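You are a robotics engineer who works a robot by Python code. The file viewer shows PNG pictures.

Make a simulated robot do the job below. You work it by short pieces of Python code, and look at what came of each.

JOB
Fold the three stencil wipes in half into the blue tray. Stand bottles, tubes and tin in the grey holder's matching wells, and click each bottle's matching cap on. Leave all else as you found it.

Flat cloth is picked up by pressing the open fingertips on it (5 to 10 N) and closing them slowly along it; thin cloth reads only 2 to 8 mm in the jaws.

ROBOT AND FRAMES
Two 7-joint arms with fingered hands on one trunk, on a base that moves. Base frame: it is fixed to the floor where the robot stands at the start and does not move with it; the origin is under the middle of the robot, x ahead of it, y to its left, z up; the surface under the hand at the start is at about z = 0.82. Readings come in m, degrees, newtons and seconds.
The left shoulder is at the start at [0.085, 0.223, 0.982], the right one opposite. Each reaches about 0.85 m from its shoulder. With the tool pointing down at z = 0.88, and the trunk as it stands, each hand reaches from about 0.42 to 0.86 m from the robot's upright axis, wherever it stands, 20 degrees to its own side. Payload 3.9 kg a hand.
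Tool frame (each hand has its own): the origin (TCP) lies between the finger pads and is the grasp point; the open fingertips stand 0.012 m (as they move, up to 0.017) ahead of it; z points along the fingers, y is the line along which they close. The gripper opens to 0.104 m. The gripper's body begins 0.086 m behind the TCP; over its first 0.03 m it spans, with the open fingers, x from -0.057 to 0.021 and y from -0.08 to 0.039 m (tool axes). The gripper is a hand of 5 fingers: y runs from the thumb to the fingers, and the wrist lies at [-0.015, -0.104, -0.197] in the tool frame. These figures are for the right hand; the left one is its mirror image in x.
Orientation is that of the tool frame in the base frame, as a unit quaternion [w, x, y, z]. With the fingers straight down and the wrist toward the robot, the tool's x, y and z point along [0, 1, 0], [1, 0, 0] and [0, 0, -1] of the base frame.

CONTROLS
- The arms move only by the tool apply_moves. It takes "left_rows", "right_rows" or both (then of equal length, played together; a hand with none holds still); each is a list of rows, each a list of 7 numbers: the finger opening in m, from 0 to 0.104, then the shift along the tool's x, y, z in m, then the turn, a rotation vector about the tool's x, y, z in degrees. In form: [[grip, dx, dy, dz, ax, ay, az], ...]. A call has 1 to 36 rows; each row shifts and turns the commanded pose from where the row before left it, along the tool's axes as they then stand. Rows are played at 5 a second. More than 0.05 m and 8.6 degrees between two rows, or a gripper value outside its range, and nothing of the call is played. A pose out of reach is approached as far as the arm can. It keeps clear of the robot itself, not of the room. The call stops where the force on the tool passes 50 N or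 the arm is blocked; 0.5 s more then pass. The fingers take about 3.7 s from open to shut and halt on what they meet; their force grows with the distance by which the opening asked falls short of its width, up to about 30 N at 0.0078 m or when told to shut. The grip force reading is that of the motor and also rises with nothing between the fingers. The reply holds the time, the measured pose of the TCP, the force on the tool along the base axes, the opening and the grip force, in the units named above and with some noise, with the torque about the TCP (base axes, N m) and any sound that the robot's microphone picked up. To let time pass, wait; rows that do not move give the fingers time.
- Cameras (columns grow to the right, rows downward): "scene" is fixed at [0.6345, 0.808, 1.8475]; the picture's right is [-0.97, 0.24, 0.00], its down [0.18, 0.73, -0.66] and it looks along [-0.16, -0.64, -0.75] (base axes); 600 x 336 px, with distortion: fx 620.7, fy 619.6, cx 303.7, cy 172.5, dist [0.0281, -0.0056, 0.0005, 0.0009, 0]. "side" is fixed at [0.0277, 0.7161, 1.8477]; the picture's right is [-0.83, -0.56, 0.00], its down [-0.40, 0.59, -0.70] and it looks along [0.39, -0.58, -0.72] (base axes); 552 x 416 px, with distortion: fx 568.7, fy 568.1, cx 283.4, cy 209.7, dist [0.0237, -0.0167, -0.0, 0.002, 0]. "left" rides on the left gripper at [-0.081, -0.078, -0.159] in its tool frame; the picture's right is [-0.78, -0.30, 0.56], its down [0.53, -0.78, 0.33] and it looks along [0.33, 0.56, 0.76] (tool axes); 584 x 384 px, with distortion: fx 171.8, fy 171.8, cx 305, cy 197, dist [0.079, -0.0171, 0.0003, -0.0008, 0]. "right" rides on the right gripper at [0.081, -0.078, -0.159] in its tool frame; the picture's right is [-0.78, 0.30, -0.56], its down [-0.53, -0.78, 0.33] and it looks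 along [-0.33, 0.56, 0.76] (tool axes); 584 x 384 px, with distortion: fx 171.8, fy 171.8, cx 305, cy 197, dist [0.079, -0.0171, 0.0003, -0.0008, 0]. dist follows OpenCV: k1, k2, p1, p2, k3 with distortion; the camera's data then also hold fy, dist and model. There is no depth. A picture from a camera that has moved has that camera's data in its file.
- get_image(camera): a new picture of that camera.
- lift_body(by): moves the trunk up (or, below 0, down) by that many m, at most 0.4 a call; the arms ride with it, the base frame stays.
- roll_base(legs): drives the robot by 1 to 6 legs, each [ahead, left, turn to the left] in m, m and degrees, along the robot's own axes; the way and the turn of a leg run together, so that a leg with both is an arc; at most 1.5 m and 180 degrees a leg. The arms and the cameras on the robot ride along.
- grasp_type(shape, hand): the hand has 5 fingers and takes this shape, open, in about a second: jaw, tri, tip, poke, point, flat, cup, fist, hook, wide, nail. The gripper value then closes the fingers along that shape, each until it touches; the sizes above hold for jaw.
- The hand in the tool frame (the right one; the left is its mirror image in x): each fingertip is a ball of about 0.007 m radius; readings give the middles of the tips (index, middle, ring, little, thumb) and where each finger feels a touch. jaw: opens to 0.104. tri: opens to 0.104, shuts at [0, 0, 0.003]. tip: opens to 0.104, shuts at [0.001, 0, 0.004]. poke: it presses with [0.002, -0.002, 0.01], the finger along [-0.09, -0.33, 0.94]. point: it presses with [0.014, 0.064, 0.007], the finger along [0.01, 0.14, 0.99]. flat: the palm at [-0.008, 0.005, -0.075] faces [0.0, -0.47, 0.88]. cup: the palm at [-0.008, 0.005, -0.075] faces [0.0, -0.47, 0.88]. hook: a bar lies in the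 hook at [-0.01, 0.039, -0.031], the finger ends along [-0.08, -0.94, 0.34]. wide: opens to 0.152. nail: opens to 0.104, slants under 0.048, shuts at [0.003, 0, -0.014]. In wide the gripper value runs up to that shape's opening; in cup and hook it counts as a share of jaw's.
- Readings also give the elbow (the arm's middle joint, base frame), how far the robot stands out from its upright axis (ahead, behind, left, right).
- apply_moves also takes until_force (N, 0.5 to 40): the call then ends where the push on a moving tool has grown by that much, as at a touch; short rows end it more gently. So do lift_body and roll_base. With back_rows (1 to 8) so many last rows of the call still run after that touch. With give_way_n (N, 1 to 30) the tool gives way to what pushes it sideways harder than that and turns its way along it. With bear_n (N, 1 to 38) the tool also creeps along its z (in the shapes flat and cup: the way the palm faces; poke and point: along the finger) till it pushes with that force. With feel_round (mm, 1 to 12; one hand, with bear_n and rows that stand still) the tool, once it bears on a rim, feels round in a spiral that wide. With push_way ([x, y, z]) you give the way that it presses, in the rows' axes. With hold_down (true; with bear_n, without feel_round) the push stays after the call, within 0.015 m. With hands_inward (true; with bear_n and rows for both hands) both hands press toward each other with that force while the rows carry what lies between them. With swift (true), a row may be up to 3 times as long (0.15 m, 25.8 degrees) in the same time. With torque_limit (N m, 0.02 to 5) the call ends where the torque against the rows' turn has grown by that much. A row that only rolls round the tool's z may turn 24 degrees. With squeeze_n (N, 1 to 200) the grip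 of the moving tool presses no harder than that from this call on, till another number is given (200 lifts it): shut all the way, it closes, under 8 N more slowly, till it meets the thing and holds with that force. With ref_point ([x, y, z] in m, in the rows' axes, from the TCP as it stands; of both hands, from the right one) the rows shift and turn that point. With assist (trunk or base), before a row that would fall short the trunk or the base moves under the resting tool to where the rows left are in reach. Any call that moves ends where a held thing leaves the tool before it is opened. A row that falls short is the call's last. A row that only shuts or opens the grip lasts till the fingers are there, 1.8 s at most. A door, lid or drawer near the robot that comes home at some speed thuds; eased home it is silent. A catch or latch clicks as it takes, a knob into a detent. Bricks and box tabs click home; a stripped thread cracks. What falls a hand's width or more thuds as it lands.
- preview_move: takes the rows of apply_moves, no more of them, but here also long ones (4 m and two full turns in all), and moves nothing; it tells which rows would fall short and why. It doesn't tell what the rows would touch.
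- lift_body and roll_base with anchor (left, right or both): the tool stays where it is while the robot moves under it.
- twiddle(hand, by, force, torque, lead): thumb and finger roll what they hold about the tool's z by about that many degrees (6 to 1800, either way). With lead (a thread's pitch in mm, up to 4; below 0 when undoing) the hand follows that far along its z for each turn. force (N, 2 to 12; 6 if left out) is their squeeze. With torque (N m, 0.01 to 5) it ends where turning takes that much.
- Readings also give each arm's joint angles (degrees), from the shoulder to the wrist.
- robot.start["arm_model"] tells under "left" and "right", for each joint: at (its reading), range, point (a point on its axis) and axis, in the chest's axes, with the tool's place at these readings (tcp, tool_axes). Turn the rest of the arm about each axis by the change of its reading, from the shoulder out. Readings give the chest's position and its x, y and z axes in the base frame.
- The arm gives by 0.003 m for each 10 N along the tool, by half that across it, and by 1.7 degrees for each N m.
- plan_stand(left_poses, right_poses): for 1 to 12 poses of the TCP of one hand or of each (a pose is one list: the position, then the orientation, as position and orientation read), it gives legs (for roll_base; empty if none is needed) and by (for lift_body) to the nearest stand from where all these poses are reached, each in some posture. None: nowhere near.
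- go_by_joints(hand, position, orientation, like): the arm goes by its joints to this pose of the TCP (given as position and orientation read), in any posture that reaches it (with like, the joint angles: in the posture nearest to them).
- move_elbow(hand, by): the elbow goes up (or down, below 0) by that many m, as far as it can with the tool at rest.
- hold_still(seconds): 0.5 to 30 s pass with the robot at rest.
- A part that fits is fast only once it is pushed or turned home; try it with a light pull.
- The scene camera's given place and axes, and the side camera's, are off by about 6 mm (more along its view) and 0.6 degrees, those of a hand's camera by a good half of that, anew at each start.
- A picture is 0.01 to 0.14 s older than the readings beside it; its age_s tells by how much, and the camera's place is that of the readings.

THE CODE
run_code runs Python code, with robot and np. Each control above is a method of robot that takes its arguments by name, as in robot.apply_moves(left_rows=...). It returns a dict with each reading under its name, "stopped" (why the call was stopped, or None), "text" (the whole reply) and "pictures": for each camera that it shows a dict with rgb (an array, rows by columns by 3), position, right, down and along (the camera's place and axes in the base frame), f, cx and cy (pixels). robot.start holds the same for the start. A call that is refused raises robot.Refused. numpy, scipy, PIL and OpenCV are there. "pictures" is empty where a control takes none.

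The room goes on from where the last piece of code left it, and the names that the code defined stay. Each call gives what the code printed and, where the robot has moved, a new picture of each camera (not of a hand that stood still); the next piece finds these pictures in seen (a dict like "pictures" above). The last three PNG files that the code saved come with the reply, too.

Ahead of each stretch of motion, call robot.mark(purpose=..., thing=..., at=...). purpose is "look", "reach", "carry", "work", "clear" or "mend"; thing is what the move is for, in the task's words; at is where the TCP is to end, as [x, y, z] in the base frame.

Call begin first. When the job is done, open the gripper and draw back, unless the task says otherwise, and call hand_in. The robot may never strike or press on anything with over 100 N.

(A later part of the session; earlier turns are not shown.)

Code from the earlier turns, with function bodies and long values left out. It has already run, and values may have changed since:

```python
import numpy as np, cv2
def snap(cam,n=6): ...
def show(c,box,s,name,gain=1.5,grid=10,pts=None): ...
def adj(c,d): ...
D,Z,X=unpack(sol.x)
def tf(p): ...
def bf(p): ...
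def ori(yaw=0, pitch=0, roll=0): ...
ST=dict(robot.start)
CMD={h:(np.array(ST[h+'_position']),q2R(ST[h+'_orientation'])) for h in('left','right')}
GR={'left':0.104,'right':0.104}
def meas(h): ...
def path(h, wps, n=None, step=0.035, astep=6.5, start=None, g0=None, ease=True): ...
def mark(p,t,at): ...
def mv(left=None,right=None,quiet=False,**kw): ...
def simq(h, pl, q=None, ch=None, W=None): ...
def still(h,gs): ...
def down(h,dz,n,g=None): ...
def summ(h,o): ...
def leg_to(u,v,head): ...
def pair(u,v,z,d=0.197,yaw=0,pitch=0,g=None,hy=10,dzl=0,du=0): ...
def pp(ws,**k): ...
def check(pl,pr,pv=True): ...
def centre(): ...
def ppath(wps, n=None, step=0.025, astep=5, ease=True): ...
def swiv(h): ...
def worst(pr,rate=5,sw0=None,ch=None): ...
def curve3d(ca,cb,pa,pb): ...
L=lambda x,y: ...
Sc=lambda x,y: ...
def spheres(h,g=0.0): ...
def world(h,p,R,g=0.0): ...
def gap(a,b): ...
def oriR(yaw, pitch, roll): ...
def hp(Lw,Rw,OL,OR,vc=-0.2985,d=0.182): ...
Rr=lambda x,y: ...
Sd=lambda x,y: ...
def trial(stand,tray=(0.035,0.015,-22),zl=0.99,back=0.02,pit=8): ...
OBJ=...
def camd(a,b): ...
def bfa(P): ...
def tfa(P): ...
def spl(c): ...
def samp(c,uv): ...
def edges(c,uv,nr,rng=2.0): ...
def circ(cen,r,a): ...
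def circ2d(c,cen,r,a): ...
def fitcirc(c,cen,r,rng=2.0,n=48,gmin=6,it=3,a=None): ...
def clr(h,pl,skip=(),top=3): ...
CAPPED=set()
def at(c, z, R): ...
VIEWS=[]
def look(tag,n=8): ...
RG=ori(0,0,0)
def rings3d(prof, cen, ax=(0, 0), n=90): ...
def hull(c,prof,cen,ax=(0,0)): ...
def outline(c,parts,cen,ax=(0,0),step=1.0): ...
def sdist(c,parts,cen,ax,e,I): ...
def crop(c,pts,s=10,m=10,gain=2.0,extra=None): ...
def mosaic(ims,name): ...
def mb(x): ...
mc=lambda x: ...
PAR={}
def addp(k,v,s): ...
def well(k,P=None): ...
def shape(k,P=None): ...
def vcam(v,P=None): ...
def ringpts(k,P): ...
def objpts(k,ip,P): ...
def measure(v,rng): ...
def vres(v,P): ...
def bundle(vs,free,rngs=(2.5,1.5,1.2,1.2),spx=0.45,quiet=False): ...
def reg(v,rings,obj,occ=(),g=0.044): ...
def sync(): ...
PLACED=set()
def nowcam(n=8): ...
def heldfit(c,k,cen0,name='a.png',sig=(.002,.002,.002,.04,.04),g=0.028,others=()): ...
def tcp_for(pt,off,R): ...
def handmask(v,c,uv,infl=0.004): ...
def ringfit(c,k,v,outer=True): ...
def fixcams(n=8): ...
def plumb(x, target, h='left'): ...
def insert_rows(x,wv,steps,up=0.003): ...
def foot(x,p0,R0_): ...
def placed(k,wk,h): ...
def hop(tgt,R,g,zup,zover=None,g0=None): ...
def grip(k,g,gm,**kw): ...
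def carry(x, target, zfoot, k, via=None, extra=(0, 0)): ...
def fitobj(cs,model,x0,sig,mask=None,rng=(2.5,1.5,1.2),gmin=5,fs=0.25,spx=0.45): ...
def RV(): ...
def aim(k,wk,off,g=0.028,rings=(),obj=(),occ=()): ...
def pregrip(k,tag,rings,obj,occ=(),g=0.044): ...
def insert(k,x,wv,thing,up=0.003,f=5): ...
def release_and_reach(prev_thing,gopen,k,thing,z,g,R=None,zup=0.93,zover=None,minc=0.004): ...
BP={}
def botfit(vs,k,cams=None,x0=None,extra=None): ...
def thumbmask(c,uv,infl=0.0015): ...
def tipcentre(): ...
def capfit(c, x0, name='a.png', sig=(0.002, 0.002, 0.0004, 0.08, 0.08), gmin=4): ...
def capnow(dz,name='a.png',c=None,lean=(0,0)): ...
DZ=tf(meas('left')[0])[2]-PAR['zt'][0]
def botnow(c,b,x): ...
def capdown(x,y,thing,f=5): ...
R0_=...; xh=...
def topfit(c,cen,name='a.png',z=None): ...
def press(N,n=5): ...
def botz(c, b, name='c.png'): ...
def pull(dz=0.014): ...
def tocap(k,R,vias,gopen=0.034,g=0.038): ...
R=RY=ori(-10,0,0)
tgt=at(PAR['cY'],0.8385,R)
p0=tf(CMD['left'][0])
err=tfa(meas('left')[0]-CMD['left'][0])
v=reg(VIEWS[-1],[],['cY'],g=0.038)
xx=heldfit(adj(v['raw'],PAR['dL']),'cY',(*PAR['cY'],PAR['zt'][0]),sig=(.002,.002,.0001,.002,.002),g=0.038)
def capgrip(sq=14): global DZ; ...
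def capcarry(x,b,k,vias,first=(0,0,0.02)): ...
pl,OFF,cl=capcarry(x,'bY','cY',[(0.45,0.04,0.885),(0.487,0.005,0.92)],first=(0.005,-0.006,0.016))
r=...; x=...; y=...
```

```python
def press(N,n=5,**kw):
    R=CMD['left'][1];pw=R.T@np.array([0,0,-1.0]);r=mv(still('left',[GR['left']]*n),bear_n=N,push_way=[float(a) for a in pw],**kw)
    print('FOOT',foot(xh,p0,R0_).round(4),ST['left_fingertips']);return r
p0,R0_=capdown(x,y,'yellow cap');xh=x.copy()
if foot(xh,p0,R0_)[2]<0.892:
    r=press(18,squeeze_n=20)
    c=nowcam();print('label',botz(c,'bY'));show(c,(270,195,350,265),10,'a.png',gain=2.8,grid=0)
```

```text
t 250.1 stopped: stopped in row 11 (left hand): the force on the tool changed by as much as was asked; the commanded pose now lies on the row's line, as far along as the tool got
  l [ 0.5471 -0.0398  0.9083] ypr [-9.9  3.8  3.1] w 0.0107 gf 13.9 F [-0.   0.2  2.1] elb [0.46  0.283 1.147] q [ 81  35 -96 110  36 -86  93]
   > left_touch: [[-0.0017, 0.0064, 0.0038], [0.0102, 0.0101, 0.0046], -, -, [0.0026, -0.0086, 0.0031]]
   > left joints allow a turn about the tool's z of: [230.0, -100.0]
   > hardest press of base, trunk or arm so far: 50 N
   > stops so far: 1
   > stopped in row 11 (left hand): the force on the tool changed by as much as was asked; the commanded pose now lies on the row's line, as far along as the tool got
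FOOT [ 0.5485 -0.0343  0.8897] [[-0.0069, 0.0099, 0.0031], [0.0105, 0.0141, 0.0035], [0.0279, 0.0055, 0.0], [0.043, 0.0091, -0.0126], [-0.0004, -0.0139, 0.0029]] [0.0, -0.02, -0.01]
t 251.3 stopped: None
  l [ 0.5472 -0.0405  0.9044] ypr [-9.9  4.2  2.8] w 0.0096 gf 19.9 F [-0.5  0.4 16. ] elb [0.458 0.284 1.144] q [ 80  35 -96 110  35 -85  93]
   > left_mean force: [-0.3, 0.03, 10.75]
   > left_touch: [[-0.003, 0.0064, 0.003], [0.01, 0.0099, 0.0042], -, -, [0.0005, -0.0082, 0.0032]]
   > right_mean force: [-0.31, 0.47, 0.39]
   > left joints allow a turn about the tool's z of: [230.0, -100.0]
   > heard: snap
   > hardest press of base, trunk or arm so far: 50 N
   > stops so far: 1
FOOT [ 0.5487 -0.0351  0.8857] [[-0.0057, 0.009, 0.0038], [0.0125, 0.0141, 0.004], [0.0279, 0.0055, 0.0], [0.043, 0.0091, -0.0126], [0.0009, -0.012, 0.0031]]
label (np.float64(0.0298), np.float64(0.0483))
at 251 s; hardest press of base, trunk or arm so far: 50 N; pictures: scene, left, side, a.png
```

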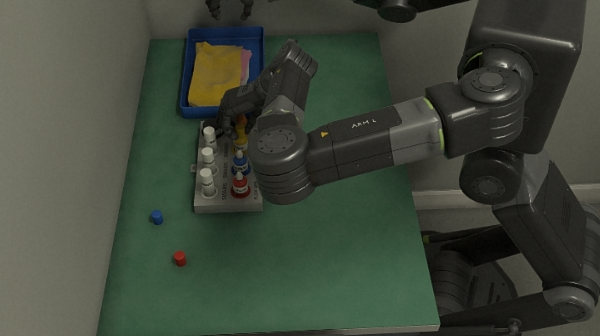

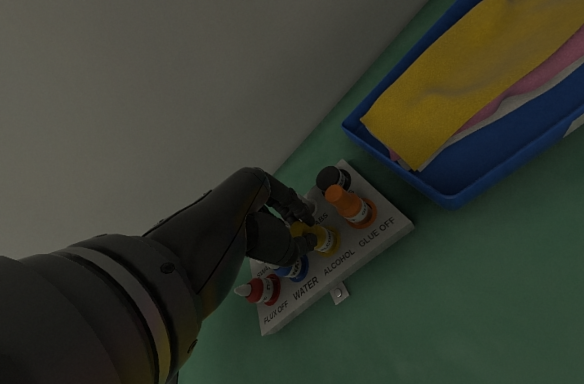

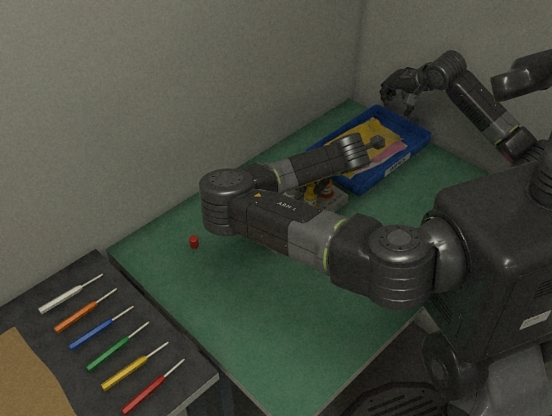

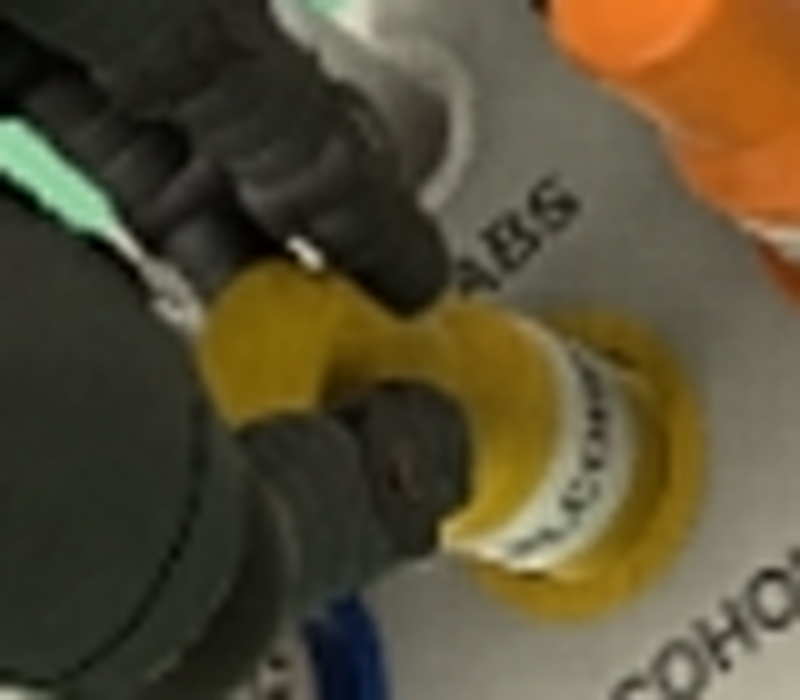

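```python
def pullcheck(b,thing):
    z0=botz(nowcam(),b);t0=tf(meas('left')[0])[2]
    mark('work',thing,tf(meas('left')[0])+[0,0,0.006]);r=pull(0.0155);z1=botz(nowcam(),b);rise=np.mean(z1)-np.mean(z0);t1=tf(meas('left')[0])[2]
    print('label',z0,z1,'RISE',round(rise,4),'hand',round(t1-t0,4))
    if rise>0.0025:
        r=mv(down('left',t1-t0-0.0015,2));print('label',botz(nowcam(),b));return True
    return False
if pullcheck('bY','yellow cap'):
    CAPPED.add('bY');PLACED.add('cY');del OBJ['cY']
    pl,tgt=tocap('cB',RG,[((0.575,-0.012,0.943),ori(-8,3,2)),((0.665,0.075,0.935),ori(-2,0,0)),((0.706,0.121,0.895),RG)]);cl=clr('left',pl,top=4);print(cl);print(np.array([tf(a[0]) for a in pl]).round(3))
    if min(cl.values())>0.006:
        mark('clear','yellow cap',tf(CMD['left'][0]));mv(still('left',[0.034]),quiet=True)
        mark('reach','blue cap',tgt);r=mv(pl);x=pregrip('cB','gcB',[],['cB'],g=0.038)
```

```text
t 252.4 stopped: None
  l [ 0.5463 -0.039   0.9108] ypr [-9.9  3.7  2.9] w 0.0089 gf 16.6 F [ 0.2  0.  -0.7] elb [0.459 0.285 1.146] q [ 80  35 -95 111  37 -86  93]
   > left_touch: [[-0.0033, 0.0064, 0.0036], [0.0094, 0.0096, 0.0039], -, -, [0.0003, -0.0083, 0.0026]]
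   > left joints allow a turn about the tool's z of: [230.0, -100.0]
   > hardest press of base, trunk or arm so far: 50 N
   > stops so far: 1
label (np.float64(0.0298), np.float64(0.0483)) (np.float64(0.0343), np.float64(0.0535)) RISE 0.0048 hand 0.0064
t 253.8 stopped: None
  l [ 0.5468 -0.0389  0.9065] ypr [-9.9  3.7  2.9] w 0.0096 gf 16.7 F [-0.1 -0.1  1.6] elb [0.458 0.286 1.144] q [ 80  35 -95 110  36 -86  93]
   > left_touch: [[-0.0023, 0.0061, 0.0028], [0.0103, 0.0105, 0.0033], -, -, [0.0022, -0.0073, 0.0036]]
   > left joints allow a turn about the tool's z of: [230.0, -100.0]
   > hardest press of base, trunk or arm so far: 50 N
   > stops so far: 1
label (np.float64(0.0305), np.float64(0.0495))
{'cB': 0.0081, 'bY': 0.0114, 'T1': 0.0195, 'T3': 0.0209}
[[ 0.551 -0.034  0.936]
 [ 0.581 -0.006  0.943]
 [ 0.608  0.02   0.942]
 [ 0.636  0.046  0.939]
 [ 0.661  0.071  0.936]
 [ 0.684  0.095  0.924]
 [ 0.703  0.118  0.899]
 [ 0.718  0.134  0.87 ]
 [ 0.718  0.134  0.858]
 [ 0.718  0.134  0.85 ]
 [ 0.718  0.134  0.842]
 [ 0.718  0.134  0.838]]
t 258.1 stopped: None
  l [0.7184 0.1352 0.8378] ypr [-0.   0.  -0.2] w 0.0374 gf 0.0 F [-0.2  0.2  0.4] elb [0.427 0.373 1.132] q [ 73  51 -92  81  44 -54  71]
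   > left joints allow a turn about the tool's z of: [30.0, -90.0]
   > hardest press of base, trunk or arm so far: 50 N
   > stops so far: 1
{'tray': (0.099, 285), 'hO': (0.151, 764), 'gO': (0.179, 638), 'wO': (0.105, 118), 'gY': (0.17, 360), 'wY': (0.143, 201), 'gB': (0.146, 193), 'wB': (0.104, 283), 'gR': (0.131, 273), 'wR': (0.103, 368), 'gT2': (0.111, 534), 'w3': (0.103, 139), 'gT3': (0.143, 116), 'w2': (0.095, 147), 'gT1': (0.095, 209), 'w1': (0.088, 138), 'gtin': (0.137, 79), 'wK': (0.067, 18), 'gcO': (0.154, 193), 'hcY': (0.192, 53), 'gcY': (0.187, 53), 'gcB': (0.183, 49), 'scene': (0.128, 1009), 'side': (0.165, 814)}
  base centre [0.7186 0.136  0.8203] tilt deg [-0.  0.] res 0.16 65  in tool [0.0008 0.0002 0.0175]
at 258 s; hardest press of base, trunk or arm so far: 50 N; pictures: scene, left, side, a.png
```

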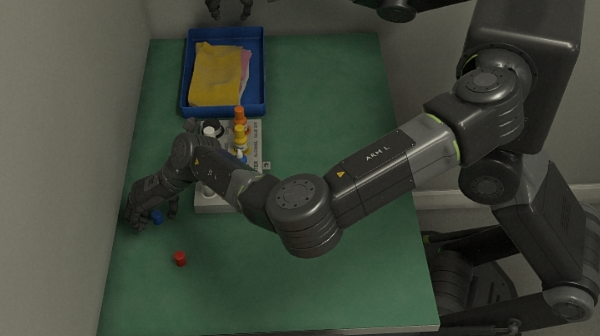

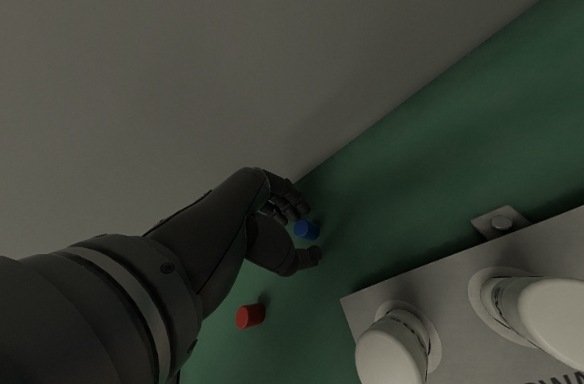

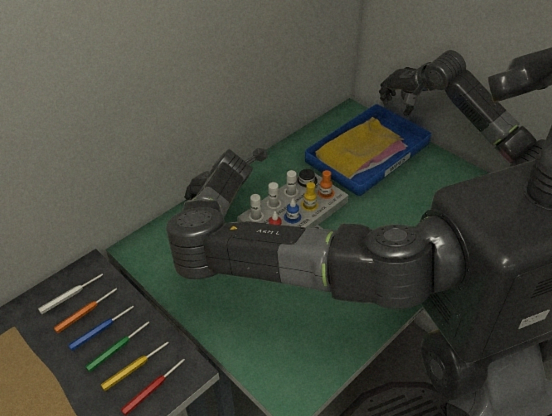

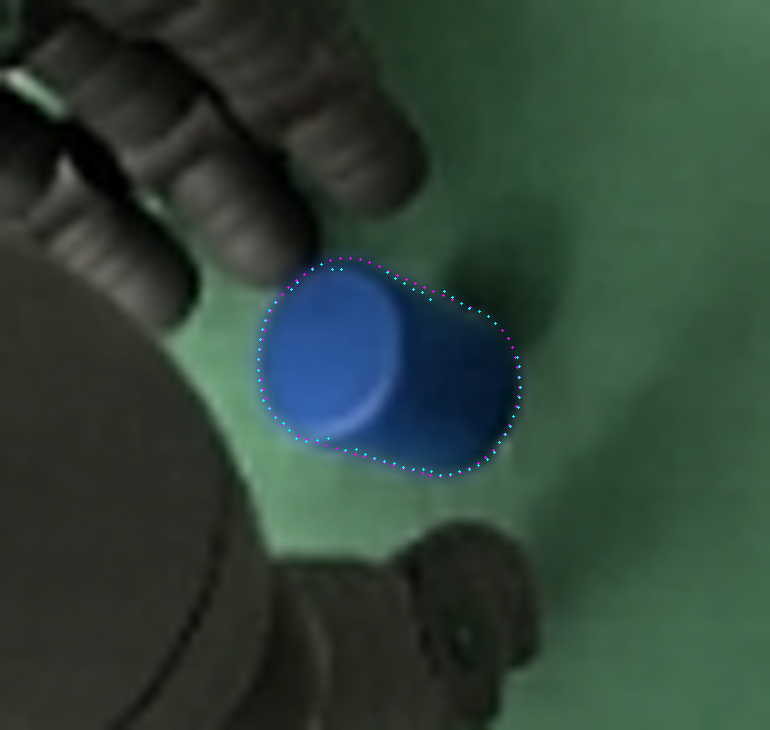

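```python
x=capgrip()
x[3]+=np.radians(3);x[0]-=0.0007
pl,OFF,cl=capcarry(x,'bB','cB',[(0.700,0.122,0.89),(0.655,0.092,0.927)])
if cl>0.007 and ST['left_gripper_force']>8:
    mark('carry','blue cap',tf(pl[-1][0])-[0,0,0.024]);r=mv(pl);print(ST['left_fingertips'])
    c=look('cB',12);x=capnow(DZ,c=c);y=botnow(c,'bB',x);F=fixcams()
    mosaic([crop(F[k],np.vstack([outline(F[k],shape('cO'),x[:3],x[3:])[0],outline(F[k],shape('bO'),y[:3])[0]]),s=16,m=6,gain=2.4) for k in F],'b.png')
```

```text
w 0.0118 f 9.9 [[-0.0063, 0.015, 0.0041], [0.0113, 0.0132, 0.0055], [0.0285, 0.0078, -0.0003], [0.0417, 0.0105, -0.0124], [-0.0003, -0.0137, 0.0035]] ['left_touch: [[-0.0038, 0.01, 0.0037], [0.0069, 0.0096, 0.0037], -, -, [0.0009, -0.0097, 0.0034]]']
  cap foot [0.7187 0.1358 0.8204] lean [1.  2.4] res 0.13 48 18 grip centre in tool [0.0008 0.0003 0.0033] tips say [0.0012 0.0016] 0.0154
 held clear {'T1': 0.019, 'T3': 0.021, 'bR': 0.03} hand clear {'bB': 0.0105, 'T1': 0.0249, 'T3': 0.0257} other hand 0.154 8 J4 117
t 263.3 stopped: None
  l [0.5494 0.0252 0.9294] ypr [0.2 4.3 2.3] w 0.0126 gf 9.3 F [0.2 0.  0.1] elb [0.449 0.333 1.154] q [ 81  44 -93 118  38 -92  98]
   > left_touch: [[-0.0042, 0.0101, 0.0042], [0.0067, 0.009, 0.0038], -, -, [0.0013, -0.009, 0.0033]]
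   > left joints allow a turn about the tool's z of: [250.0, -80.0]
   > hardest press of base, trunk or arm so far: 50 N
   > stops so far: 1
[[-0.0069, 0.0143, 0.0039], [0.0118, 0.0123, 0.0037], [0.0285, 0.0078, -0.0003], [0.0417, 0.0105, -0.0124], [-0.0003, -0.0137, 0.0035]]
  cap foot [0.5497 0.0259 0.9123] lean [-1.8  0.7] res 0.18 43 18 grip centre in tool [ 0.0008 -0.0003  0.0032] tips say [0.0012 0.0014] 0.0152
  bottle [0.5488 0.0259 0.8254] was [0.5492 0.0256 0.8254] 0.17 54 bottle - cap foot [-0.0009 -0.0001]
at 263 s; hardest press of base, trunk or arm so far: 50 N; pictures: scene, left, side, a.png, c.png, b.png
```

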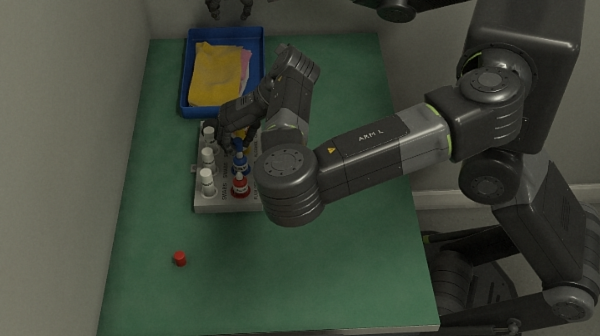

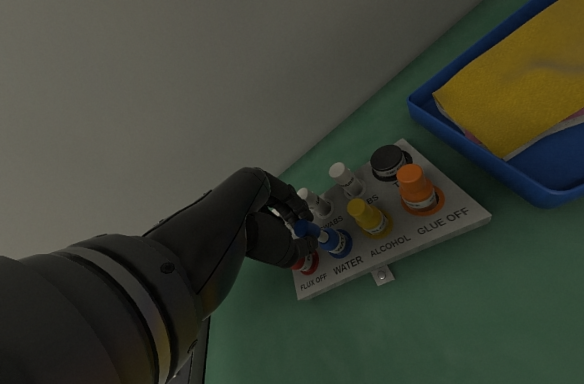

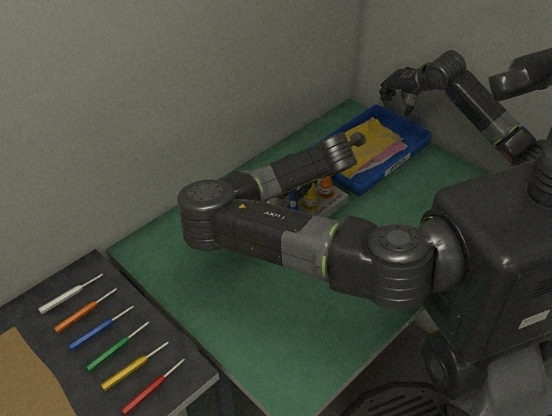

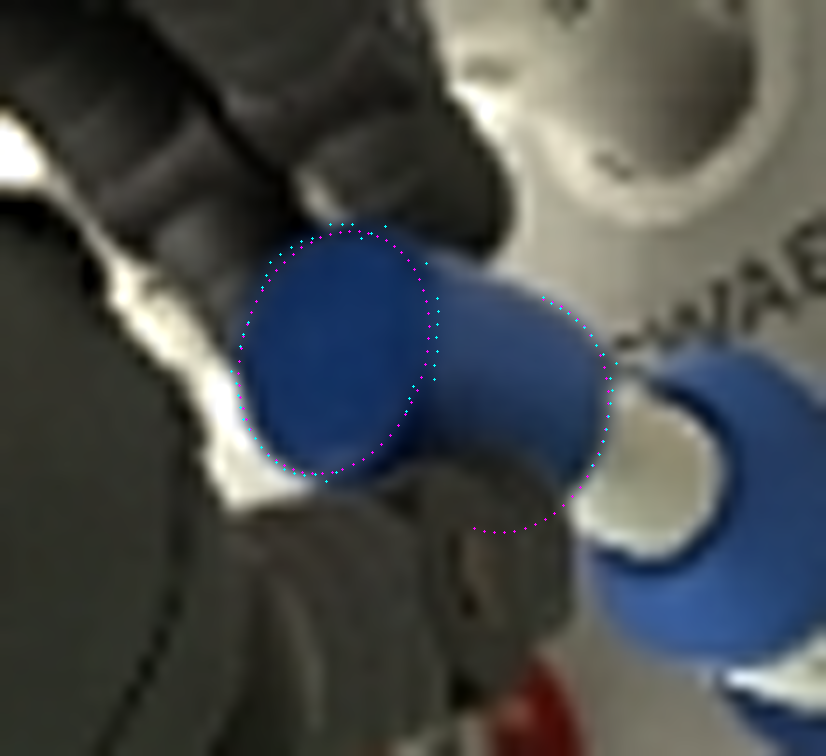

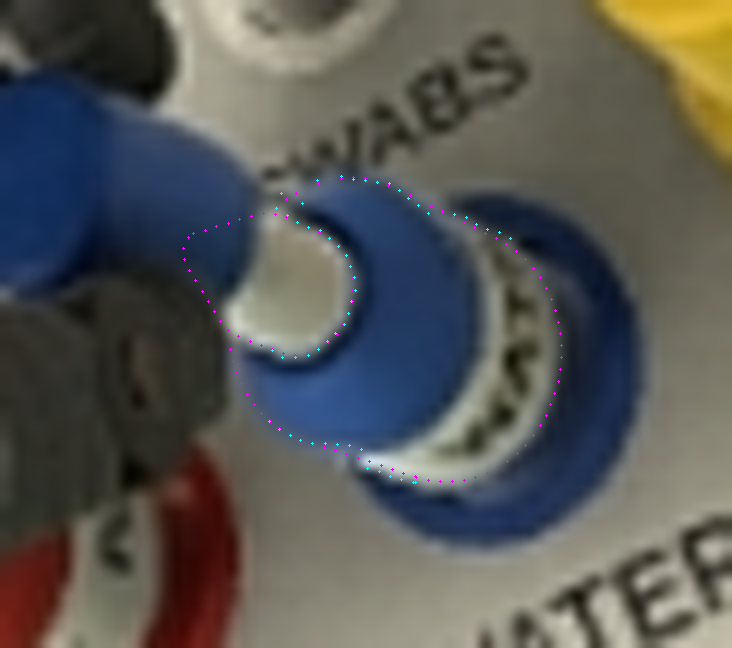

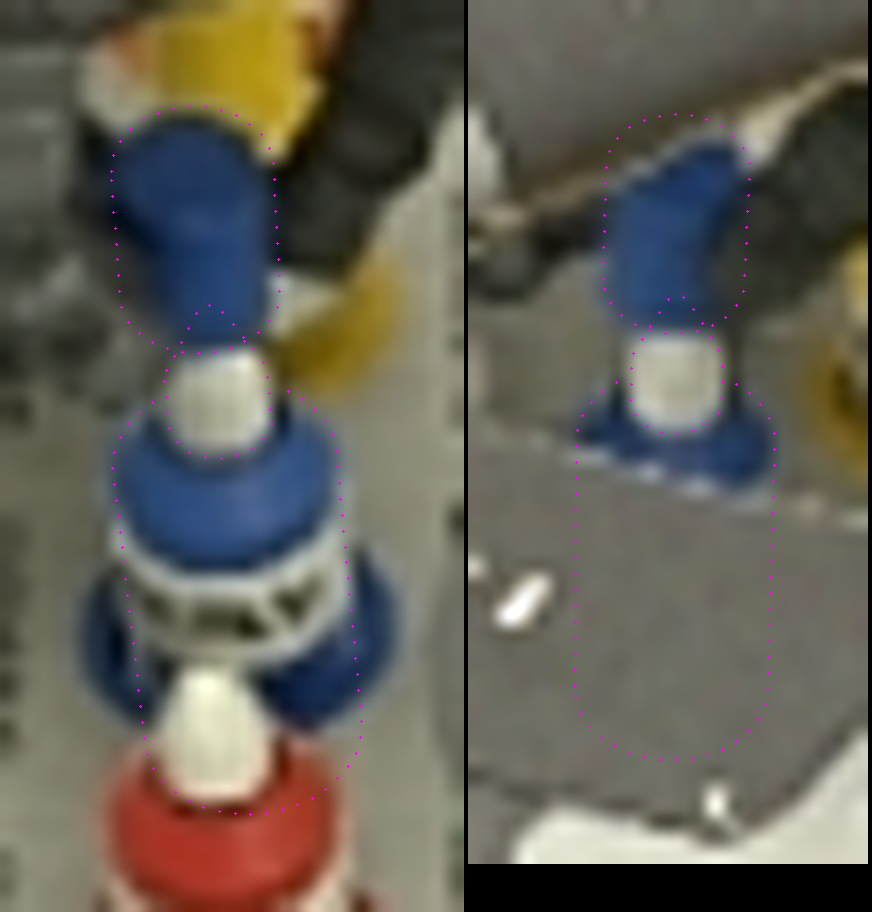

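```python
p0,R0_=capdown(x,y,'blue cap');xh=x.copy();held=False
if foot(xh,p0,R0_)[2]<0.892:
    r=press(18,squeeze_n=20)
    if 'snap' in r['text']: held=pullcheck('bB','blue cap')
print(held)
```

```text
t 266.2 stopped: stopped in row 11 (left hand): the force on the tool changed by as much as was asked; the commanded pose now lies on the row's line, as far along as the tool got
  l [0.5485 0.0244 0.9066] ypr [0.2 2.4 3.1] w 0.0137 gf 14.2 F [-0.1  0.3  2.1] elb [0.449 0.328 1.147] q [ 79  43 -95 116  37 -90  98]
   > left_touch: [[-0.0032, 0.0099, 0.0036], [0.0086, 0.0093, 0.0027], -, -, [0.0011, -0.0091, 0.0025]]
   > left joints allow a turn about the tool's z of: [240.0, -90.0]
   > hardest press of base, trunk or arm so far: 50 N
   > stops so far: 1
   > stopped in row 11 (left hand): the force on the tool changed by as much as was asked; the commanded pose now lies on the row's line, as far along as the tool got
FOOT [0.5483 0.0254 0.8895] [[-0.005, 0.0134, 0.003], [0.0127, 0.012, 0.003], [0.0285, 0.0078, -0.0003], [0.0417, 0.0105, -0.0124], [-0.0003, -0.0137, 0.0035]] [-0.03, 0.01, -0.02]
t 267.5 stopped: None
  l [0.549  0.0233 0.903 ] ypr [0.2 2.9 3. ] w 0.0126 gf 20.2 F [-1.   1.1 16.2] elb [0.448 0.328 1.144] q [ 78  43 -95 115  36 -90  98]
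   > left_mean force: [-0.85, 0.75, 11.7]
   > left_touch: [[-0.0047, 0.01, 0.0036], [0.0091, 0.0087, 0.0035], -, -, [0.0009, -0.0084, 0.0034]]
   > right_mean force: [-0.23, 0.46, -0.08]
   > left joints allow a turn about the tool's z of: [240.0, -90.0]
   > heard: snap
   > hardest press of base, trunk or arm so far: 50 N
   > stops so far: 1
FOOT [0.549  0.0242 0.8859] [[-0.0075, 0.0137, 0.0025], [0.0118, 0.0112, 0.0032], [0.0285, 0.0078, -0.0003], [0.0417, 0.0105, -0.0124], [-0.0002, -0.0126, 0.0024]]
t 268.5 stopped: None
  l [0.5488 0.025  0.9095] ypr [0.2 2.4 3.1] w 0.0126 gf 13.8 F [-0.3 -0.1 -1. ] elb [0.448 0.33  1.147] q [ 79  43 -94 116  38 -91  98]
   > left_touch: [[-0.0049, 0.0084, 0.0034], [0.0082, 0.0083, 0.003], -, -, [0.0003, -0.0091, 0.0024]]
   > left joints allow a turn about the tool's z of: [240.0, -90.0]
   > hardest press of base, trunk or arm so far: 50 N
   > stops so far: 1
label (np.float64(0.0285), np.float64(0.0493)) (np.float64(0.0348), np.float64(0.0553)) RISE 0.0062 hand 0.0065
t 269.2 stopped: None
  l [0.5491 0.0251 0.9051] ypr [0.2 2.4 3.1] w 0.0129 gf 14.2 F [0.  0.  0.4] elb [0.447 0.329 1.144] q [ 78  43 -94 116  37 -91  98]
   > left_touch: [[-0.0057, 0.0087, 0.0023], [0.0077, 0.0084, 0.0028], -, -, [0.0003, -0.0098, 0.0026]]
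   > left joints allow a turn about the tool's z of: [240.0, -90.0]
   > hardest press of base, trunk or arm so far: 50 N
   > stops so far: 1
label (np.float64(0.0305), np.float64(0.0513))
True
at 269 s; hardest press of base, trunk or arm so far: 50 N; pictures: scene, left, side
```

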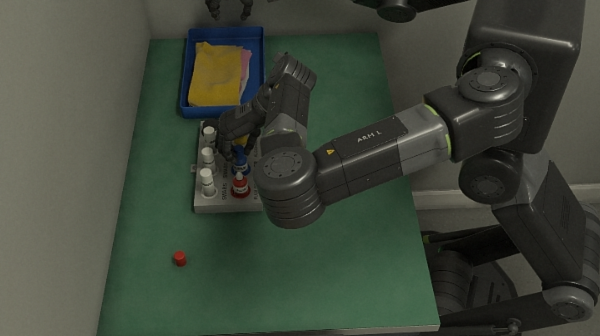

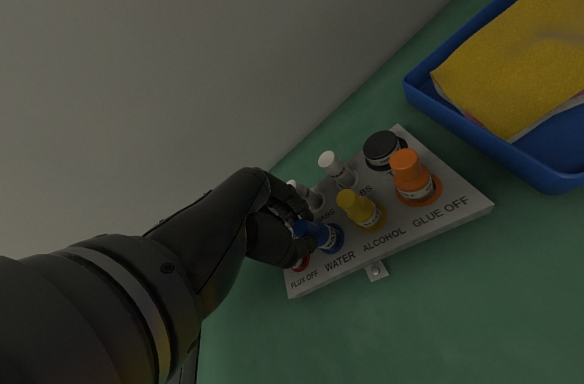

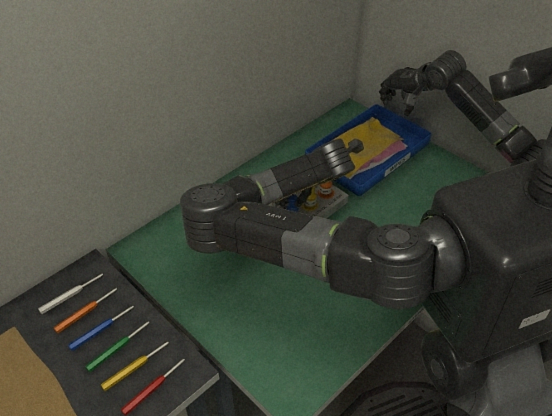

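```python
CAPPED.add('bB');PLACED.add('cB');del OBJ['cB'];XG=np.array([0.002,0,0])
pl,tgt=tocap('cR',RG,[((0.563,0.052,0.943),ori(0,2,2)),((0.622,0.158,0.935),RG),((0.654,0.22,0.895),RG)]);cl=clr('left',pl,top=4);print(cl);print(np.array([tf(a[0]) for a in pl]).round(3))
if min(cl.values())>0.006:
    mark('clear','blue cap',tf(CMD['left'][0]));mv(still('left',[0.034]),quiet=True)
    mark('reach','red cap',tgt);r=mv(pl);x=pregrip('cR','gcR',[],['cR'],g=0.038)
```

```text
{'cR': 0.0081, 'bB': 0.0125, 'bR': 0.0217, 'T1': 0.0234}
[[0.552 0.031 0.936]
 [0.57  0.065 0.943]
 [0.588 0.097 0.941]
 [0.606 0.129 0.939]
 [0.623 0.16  0.935]
 [0.639 0.19  0.921]
 [0.652 0.217 0.898]
 [0.664 0.237 0.87 ]
 [0.664 0.237 0.858]
 [0.664 0.237 0.85 ]
 [0.664 0.237 0.842]
 [0.664 0.237 0.838]]
t 273.4 stopped: None
  l [0.6643 0.2372 0.8386] ypr [-0.3 -0.   0.2] w 0.0363 gf 0.1 F [-0.2  0.2  0.2] elb [0.37  0.459 1.155] q [ 71  69 -94  96  41 -50  72]
   > left joints allow a turn about the tool's z of: [30.0, -150.0]
   > hardest press of base, trunk or arm so far: 50 N
   > stops so far: 1
{'tray': (0.1, 284), 'hO': (0.151, 765), 'gO': (0.179, 638), 'wO': (0.104, 120), 'gY': (0.169, 360), 'wY': (0.141, 201), 'gB': (0.148, 193), 'wB': (0.104, 283), 'gR': (0.127, 271), 'wR': (0.102, 368), 'gT2': (0.111, 535), 'w3': (0.104, 139), 'gT3': (0.143, 116), 'w2': (0.093, 147), 'gT1': (0.095, 209), 'w1': (0.088, 138), 'gtin': (0.155, 81), 'wK': (0.068, 18), 'gcO': (0.156, 193), 'hcY': (0.192, 53), 'gcY': (0.183, 53), 'gcB': (0.163, 48), 'gcR': (0.154, 54), 'scene': (0.128, 1010), 'side': (0.166, 814)}
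  base centre [0.6638 0.2392 0.8203] tilt deg [-0.  0.] res 0.14 73  in tool [ 0.002  -0.0005  0.0183]
at 273 s; hardest press of base, trunk or arm so far: 50 N; pictures: scene, left, side, a.png
```

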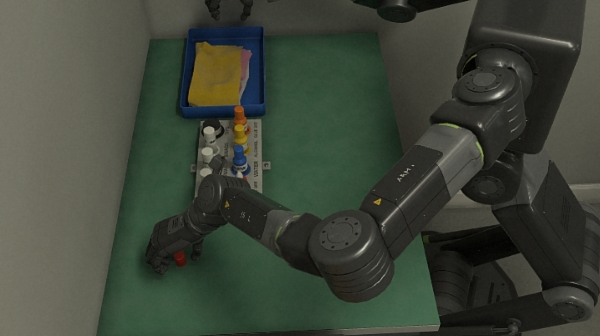

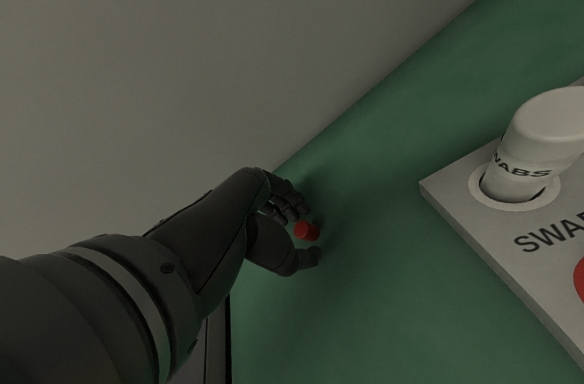

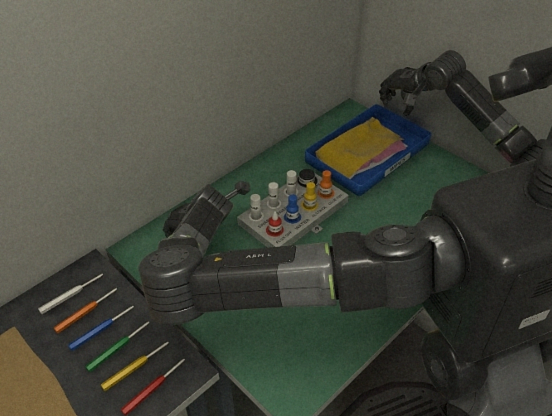

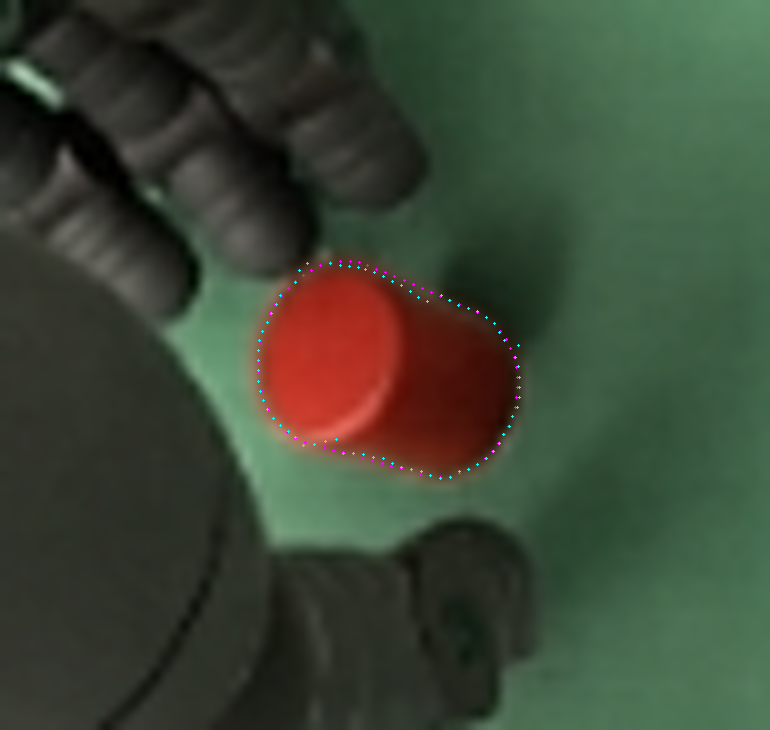

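```python
x=capgrip()
x[3]+=np.radians(2);x[0]-=0.0005
pl,OFF,cl=capcarry(x,'bR','cR',[(0.642,0.212,0.888),(0.602,0.16,0.925)])
if cl>0.007 and ST['left_gripper_force']>8:
    mark('carry','red cap',tf(pl[-1][0])-[0,0,0.024]);r=mv(pl);print(ST['left_fingertips'])
    c=look('cR',12);x=capnow(DZ,c=c);y=botnow(c,'bR',x);F=fixcams()
    mosaic([crop(F[k],np.vstack([outline(F[k],shape('cO'),x[:3],x[3:])[0],outline(F[k],shape('bO'),y[:3])[0]]),s=16,m=6,gain=2.4) for k in F],'b.png')
```

```text
w 0.0111 f 14.0 [[-0.0065, 0.0131, 0.0049], [0.0109, 0.0145, 0.0036], [0.0276, 0.0074, -0.0003], [0.0431, 0.0088, -0.0125], [0.0, -0.014, 0.003]] ['left_touch: [[-0.0039, 0.0088, 0.0043], [0.0074, 0.0097, 0.0042], -, -, [0.0006, -0.0093, 0.0028]]']
  cap foot [0.6643 0.2405 0.8204] lean [0.7 1.4] res 0.13 48 16 grip centre in tool [0.0033 0.0001 0.0039] tips say [0.0032 0.0011] 0.0154
 held clear {'bB': 0.035, 'T1': 0.035, 'T3': 0.066} hand clear {'bR': 0.0114, 'T1': 0.0318, 'bB': 0.0365} other hand 0.214 8 J4 123
t 277.1 stopped: None
  l [0.5474 0.0818 0.9302] ypr [-0.1  2.4  1.3] w 0.0107 gf 14.0 F [-0.   0.1  0.4] elb [0.422 0.394 1.162] q [ 80  56 -93 124  38 -87  94]
   > left_touch: [[-0.004, 0.0084, 0.0036], [0.0083, 0.0096, 0.0044], -, -, [0.0002, -0.0091, 0.0033]]
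   > left joints allow a turn about the tool's z of: [240.0, -90.0]
   > hardest press of base, trunk or arm so far: 50 N
   > stops so far: 1
[[-0.0076, 0.0122, 0.0042], [0.0109, 0.0145, 0.0036], [0.0276, 0.0074, -0.0003], [0.0431, 0.0088, -0.0125], [0.0, -0.014, 0.003]]
  cap foot [0.5471 0.0851 0.9123] lean [0.9 0.4] res 0.15 47 16 grip centre in tool [ 0.0033 -0.0003  0.0039] tips say [0.0032 0.0011] 0.0155
  bottle [0.5479 0.0857 0.8254] was [0.548  0.0857 0.8254] 0.17 46 bottle - cap foot [0.0009 0.0006]
at 277 s; hardest press of base, trunk or arm so far: 50 N; pictures: scene, left, side, a.png, c.png, b.png
```

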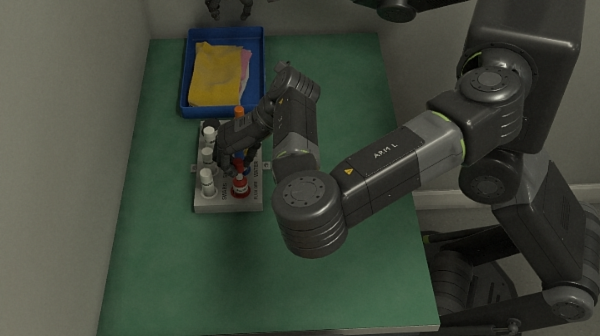

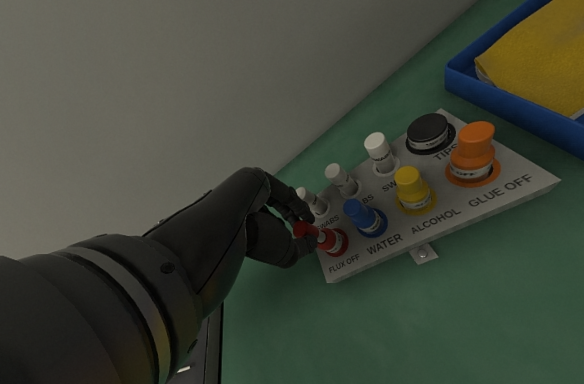

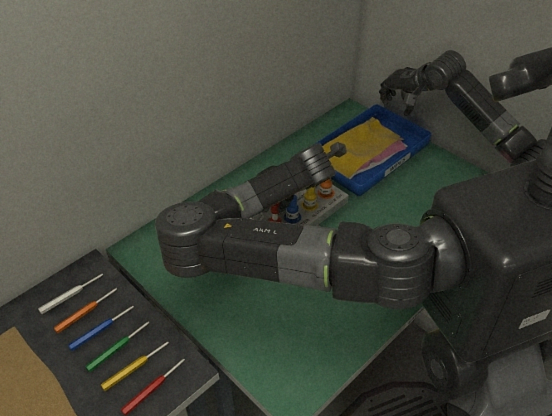

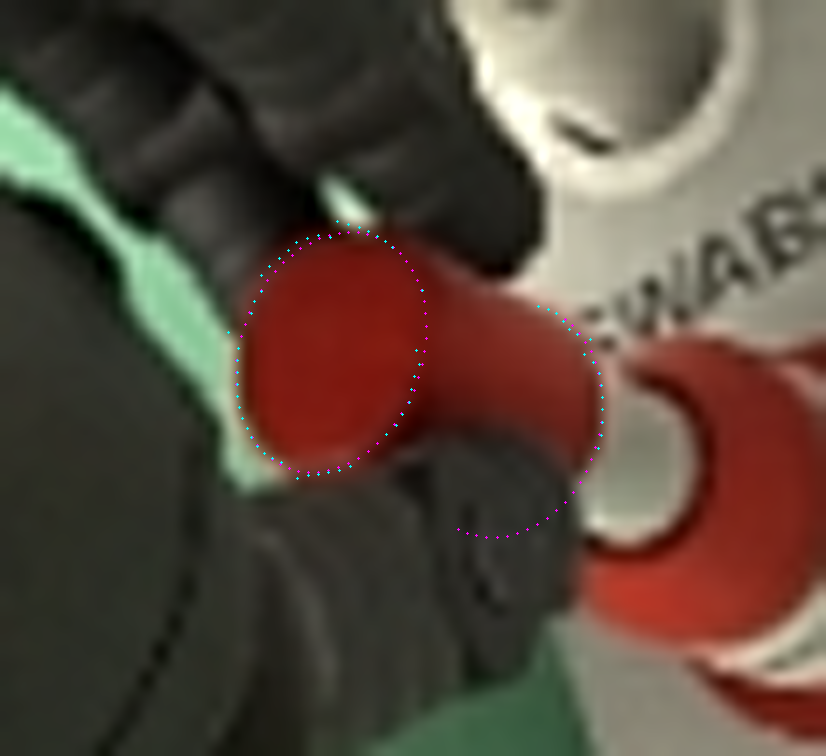

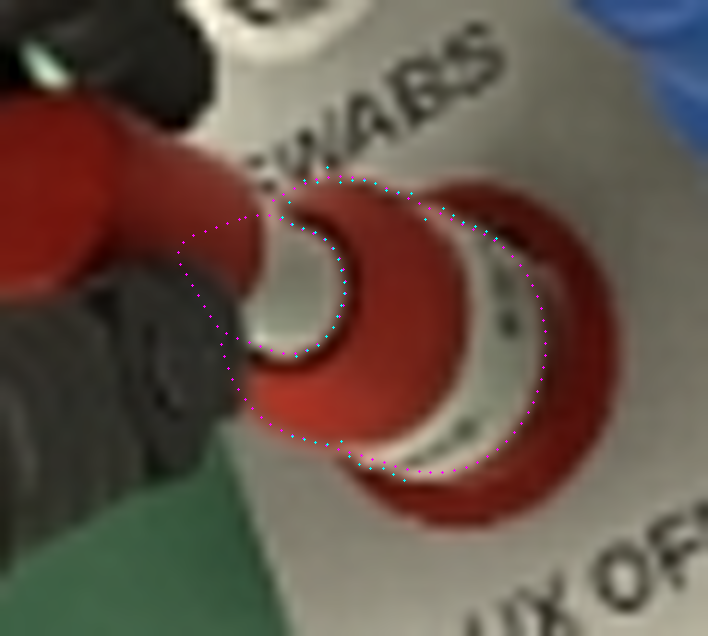

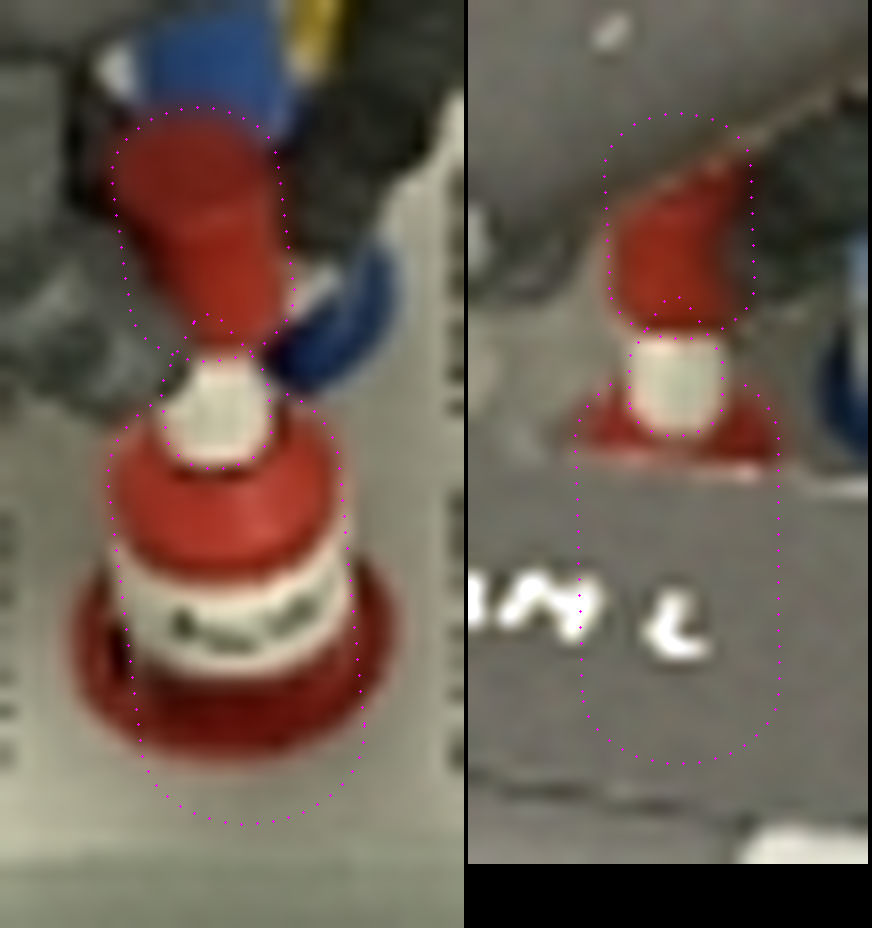

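```python
p0,R0_=capdown(x,y,'red cap');xh=x.copy();held=False
if foot(xh,p0,R0_)[2]<0.892:
    r=press(18,squeeze_n=20)
    if 'snap' in r['text']: held=pullcheck('bR','red cap')
print(held)
```

```text
t 280.0 stopped: stopped in row 11 (left hand): the force on the tool changed by as much as was asked; the commanded pose now lies on the row's line, as far along as the tool got
  l [0.5484 0.0826 0.9075] ypr [-0.1  3.6  1.8] w 0.0107 gf 14.0 F [-0.3  0.4  2.1] elb [0.422 0.391 1.15 ] q [ 77  55 -94 123  34 -86  96]
   > left_touch: [[-0.0032, 0.0091, 0.004], [0.0088, 0.0094, 0.0029], -, -, [-0.0014, -0.009, 0.0024]]
   > left joints allow a turn about the tool's z of: [240.0, -80.0]
   > hardest press of base, trunk or arm so far: 50 N
   > stops so far: 1
   > stopped in row 11 (left hand): the force on the tool changed by as much as was asked; the commanded pose now lies on the row's line, as far along as the tool got
FOOT [0.5485 0.0861 0.8897] [[-0.0076, 0.0122, 0.0042], [0.0115, 0.0132, 0.0027], [0.0276, 0.0074, -0.0003], [0.0431, 0.0088, -0.0125], [-0.0037, -0.0138, 0.0031]] [-0.03, 0.04, -0.02]
t 281.2 stopped: None
  l [0.5484 0.0807 0.9035] ypr [-0.1  4.1  1.5] w 0.0107 gf 19.6 F [-2.  -0.3 15.5] elb [0.422 0.389 1.147] q [ 76  54 -94 122  32 -86  96]
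   > left_mean force: [-1.39, 0.14, 10.96]
   > left_touch: [[-0.0026, 0.0079, 0.0041], [0.0099, 0.0086, 0.0029], -, -, [-0.0003, -0.0079, 0.0037]]
   > right_mean force: [-0.14, 0.7, 0.17]
   > left joints allow a turn about the tool's z of: [240.0, -90.0]
   > heard: snap
   > hardest press of base, trunk or arm so far: 50 N
   > stops so far: 1
FOOT [0.5486 0.0841 0.8856] [[-0.005, 0.0117, 0.0044], [0.011, 0.0129, 0.0034], [0.0276, 0.0074, -0.0003], [0.0431, 0.0088, -0.0125], [-0.0027, -0.0131, 0.002]]
t 282.3 stopped: None
  l [0.5488 0.0827 0.9105] ypr [-0.1  3.6  1.8] w 0.0096 gf 13.8 F [-0.3 -0.6 -0.6] elb [0.422 0.391 1.15 ] q [ 77  55 -93 123  34 -86  96]
   > left_touch: [[-0.0026, 0.0089, 0.0037], [0.0094, 0.0099, 0.0037], -, -, [0.0014, -0.0082, 0.0028]]
   > left joints allow a turn about the tool's z of: [250.0, -80.0]
   > hardest press of base, trunk or arm so far: 50 N
   > stops so far: 1
label (np.float64(0.03), np.float64(0.0493)) (np.float64(0.039), np.float64(0.0578)) RISE 0.0088 hand 0.007
t 283.1 stopped: None
  l [0.5492 0.083  0.9058] ypr [-0.1  3.6  1.8] w 0.01 gf 14.1 F [-0.3 -0.2 -0.3] elb [0.421 0.391 1.148] q [ 76  55 -94 123  34 -86  96]
   > left_touch: [[-0.0014, 0.0075, 0.0035], [0.0095, 0.0101, 0.0035], -, -, [0.002, -0.0089, 0.0021]]
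   > left joints allow a turn about the tool's z of: [240.0, -90.0]
   > hardest press of base, trunk or arm so far: 50 N
   > stops so far: 1
label (np.float64(0.0345), np.float64(0.054))
True
at 283 s; hardest press of base, trunk or arm so far: 50 N; pictures: scene, left, side
```

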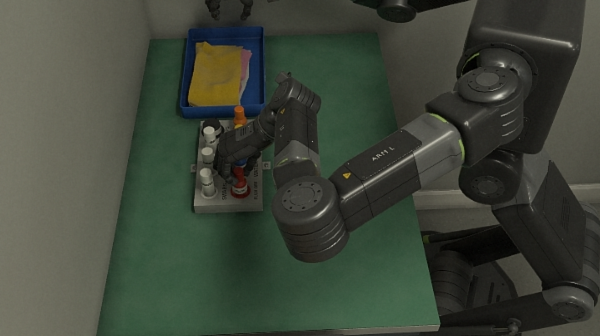

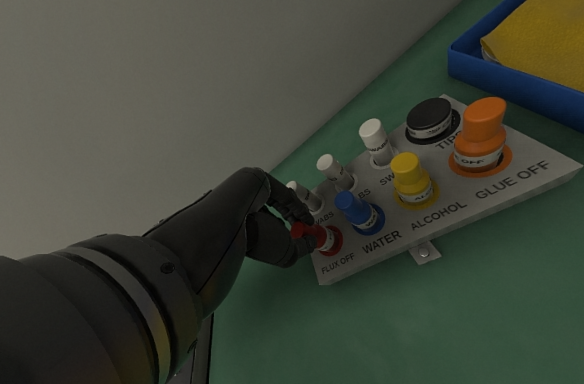

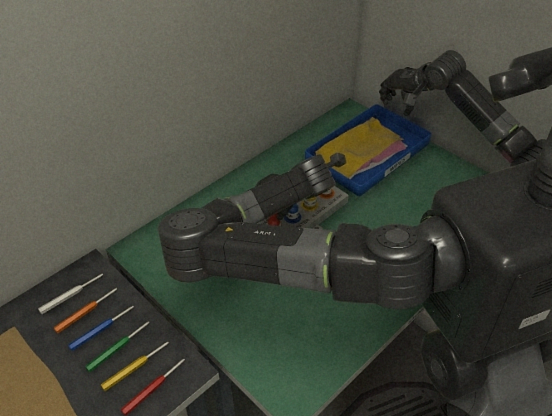

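```python
r=mv(down('left',0.004,2),until_force=3)
CAPPED.add('bR');PLACED.add('cR');del OBJ['cR']
p0=tf(CMD['left'][0]);end=np.array([0.60,0.235,1.0])
mark('clear','red cap',end);mv(still('left',[0.034]),quiet=True)
pl=path('left',[(np.r_[p0[:2],0.932],None,None),((0.556,0.108,0.958),ori(0,2,1),0.045),(end,ori(0,0,0),0.08)],step=0.036)
print(clr('left',pl));summ('left',simq('left',pl))
r=mv(pl)
c=nowcam(10);F=fixcams(10);cr=adj(snap('right',8),D['right'])
show(c,(330,90,584,330),4,'a.png',gain=2.0,grid=0)
show(F['side'],(225,95,445,260),5,'b.png',gain=1.8,grid=0)
show(F['scene'],(165,15,285,225),5,'c.png',gain=1.6,grid=0)
```

```text
t 284.1 stopped: stopped in row 2 (left hand): the force on the tool changed by as much as was asked; the commanded pose now lies on the row's line, as far along as the tool got
  l [0.5494 0.082  0.905 ] ypr [-0.1  3.6  1.8] w 0.0104 gf 17.5 F [-0.4 -0.2  0.3] elb [0.421 0.39  1.147] q [ 76  54 -94 122  33 -86  96]
   > left_touch: [[-0.0029, 0.0072, 0.0041], [0.0098, 0.0099, 0.0033], -, -, [0.0013, -0.0078, 0.0028]]
   > left joints allow a turn about the tool's z of: [240.0, -90.0]
   > hardest press of base, trunk or arm so far: 50 N
   > stops so far: 1
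   > stopped in row 2 (left hand): the force on the tool changed by as much as was asked; the commanded pose now lies on the row's line, as far along as the tool got
{'bR': 0.0057, 'T1': 0.0247, 'bB': 0.0388}
    left err 0.000 margin [ 84  66  55  19 108  27  78] elbow v 0.392..0.501 z>1.16 end [ 86  81 -85 119  56 -72  65] [0.33 0.5  1.2 ]
t 288.0 stopped: None
  l [0.5996 0.2358 0.9992] ypr [-0.2  0.2 -0.1] w 0.0799 gf 0.1 F [-0.2 -0.1  0.4] elb [0.323 0.502 1.195] q [ 83  82 -82 119  56 -73  65]
   > left joints allow a turn about the tool's z of: [210.0, -120.0]
   > hardest press of base, trunk or arm so far: 50 N
   > stops so far: 1
at 288 s; hardest press of base, trunk or arm so far: 50 N; pictures: scene, left, side, a.png, b.png, c.png
```

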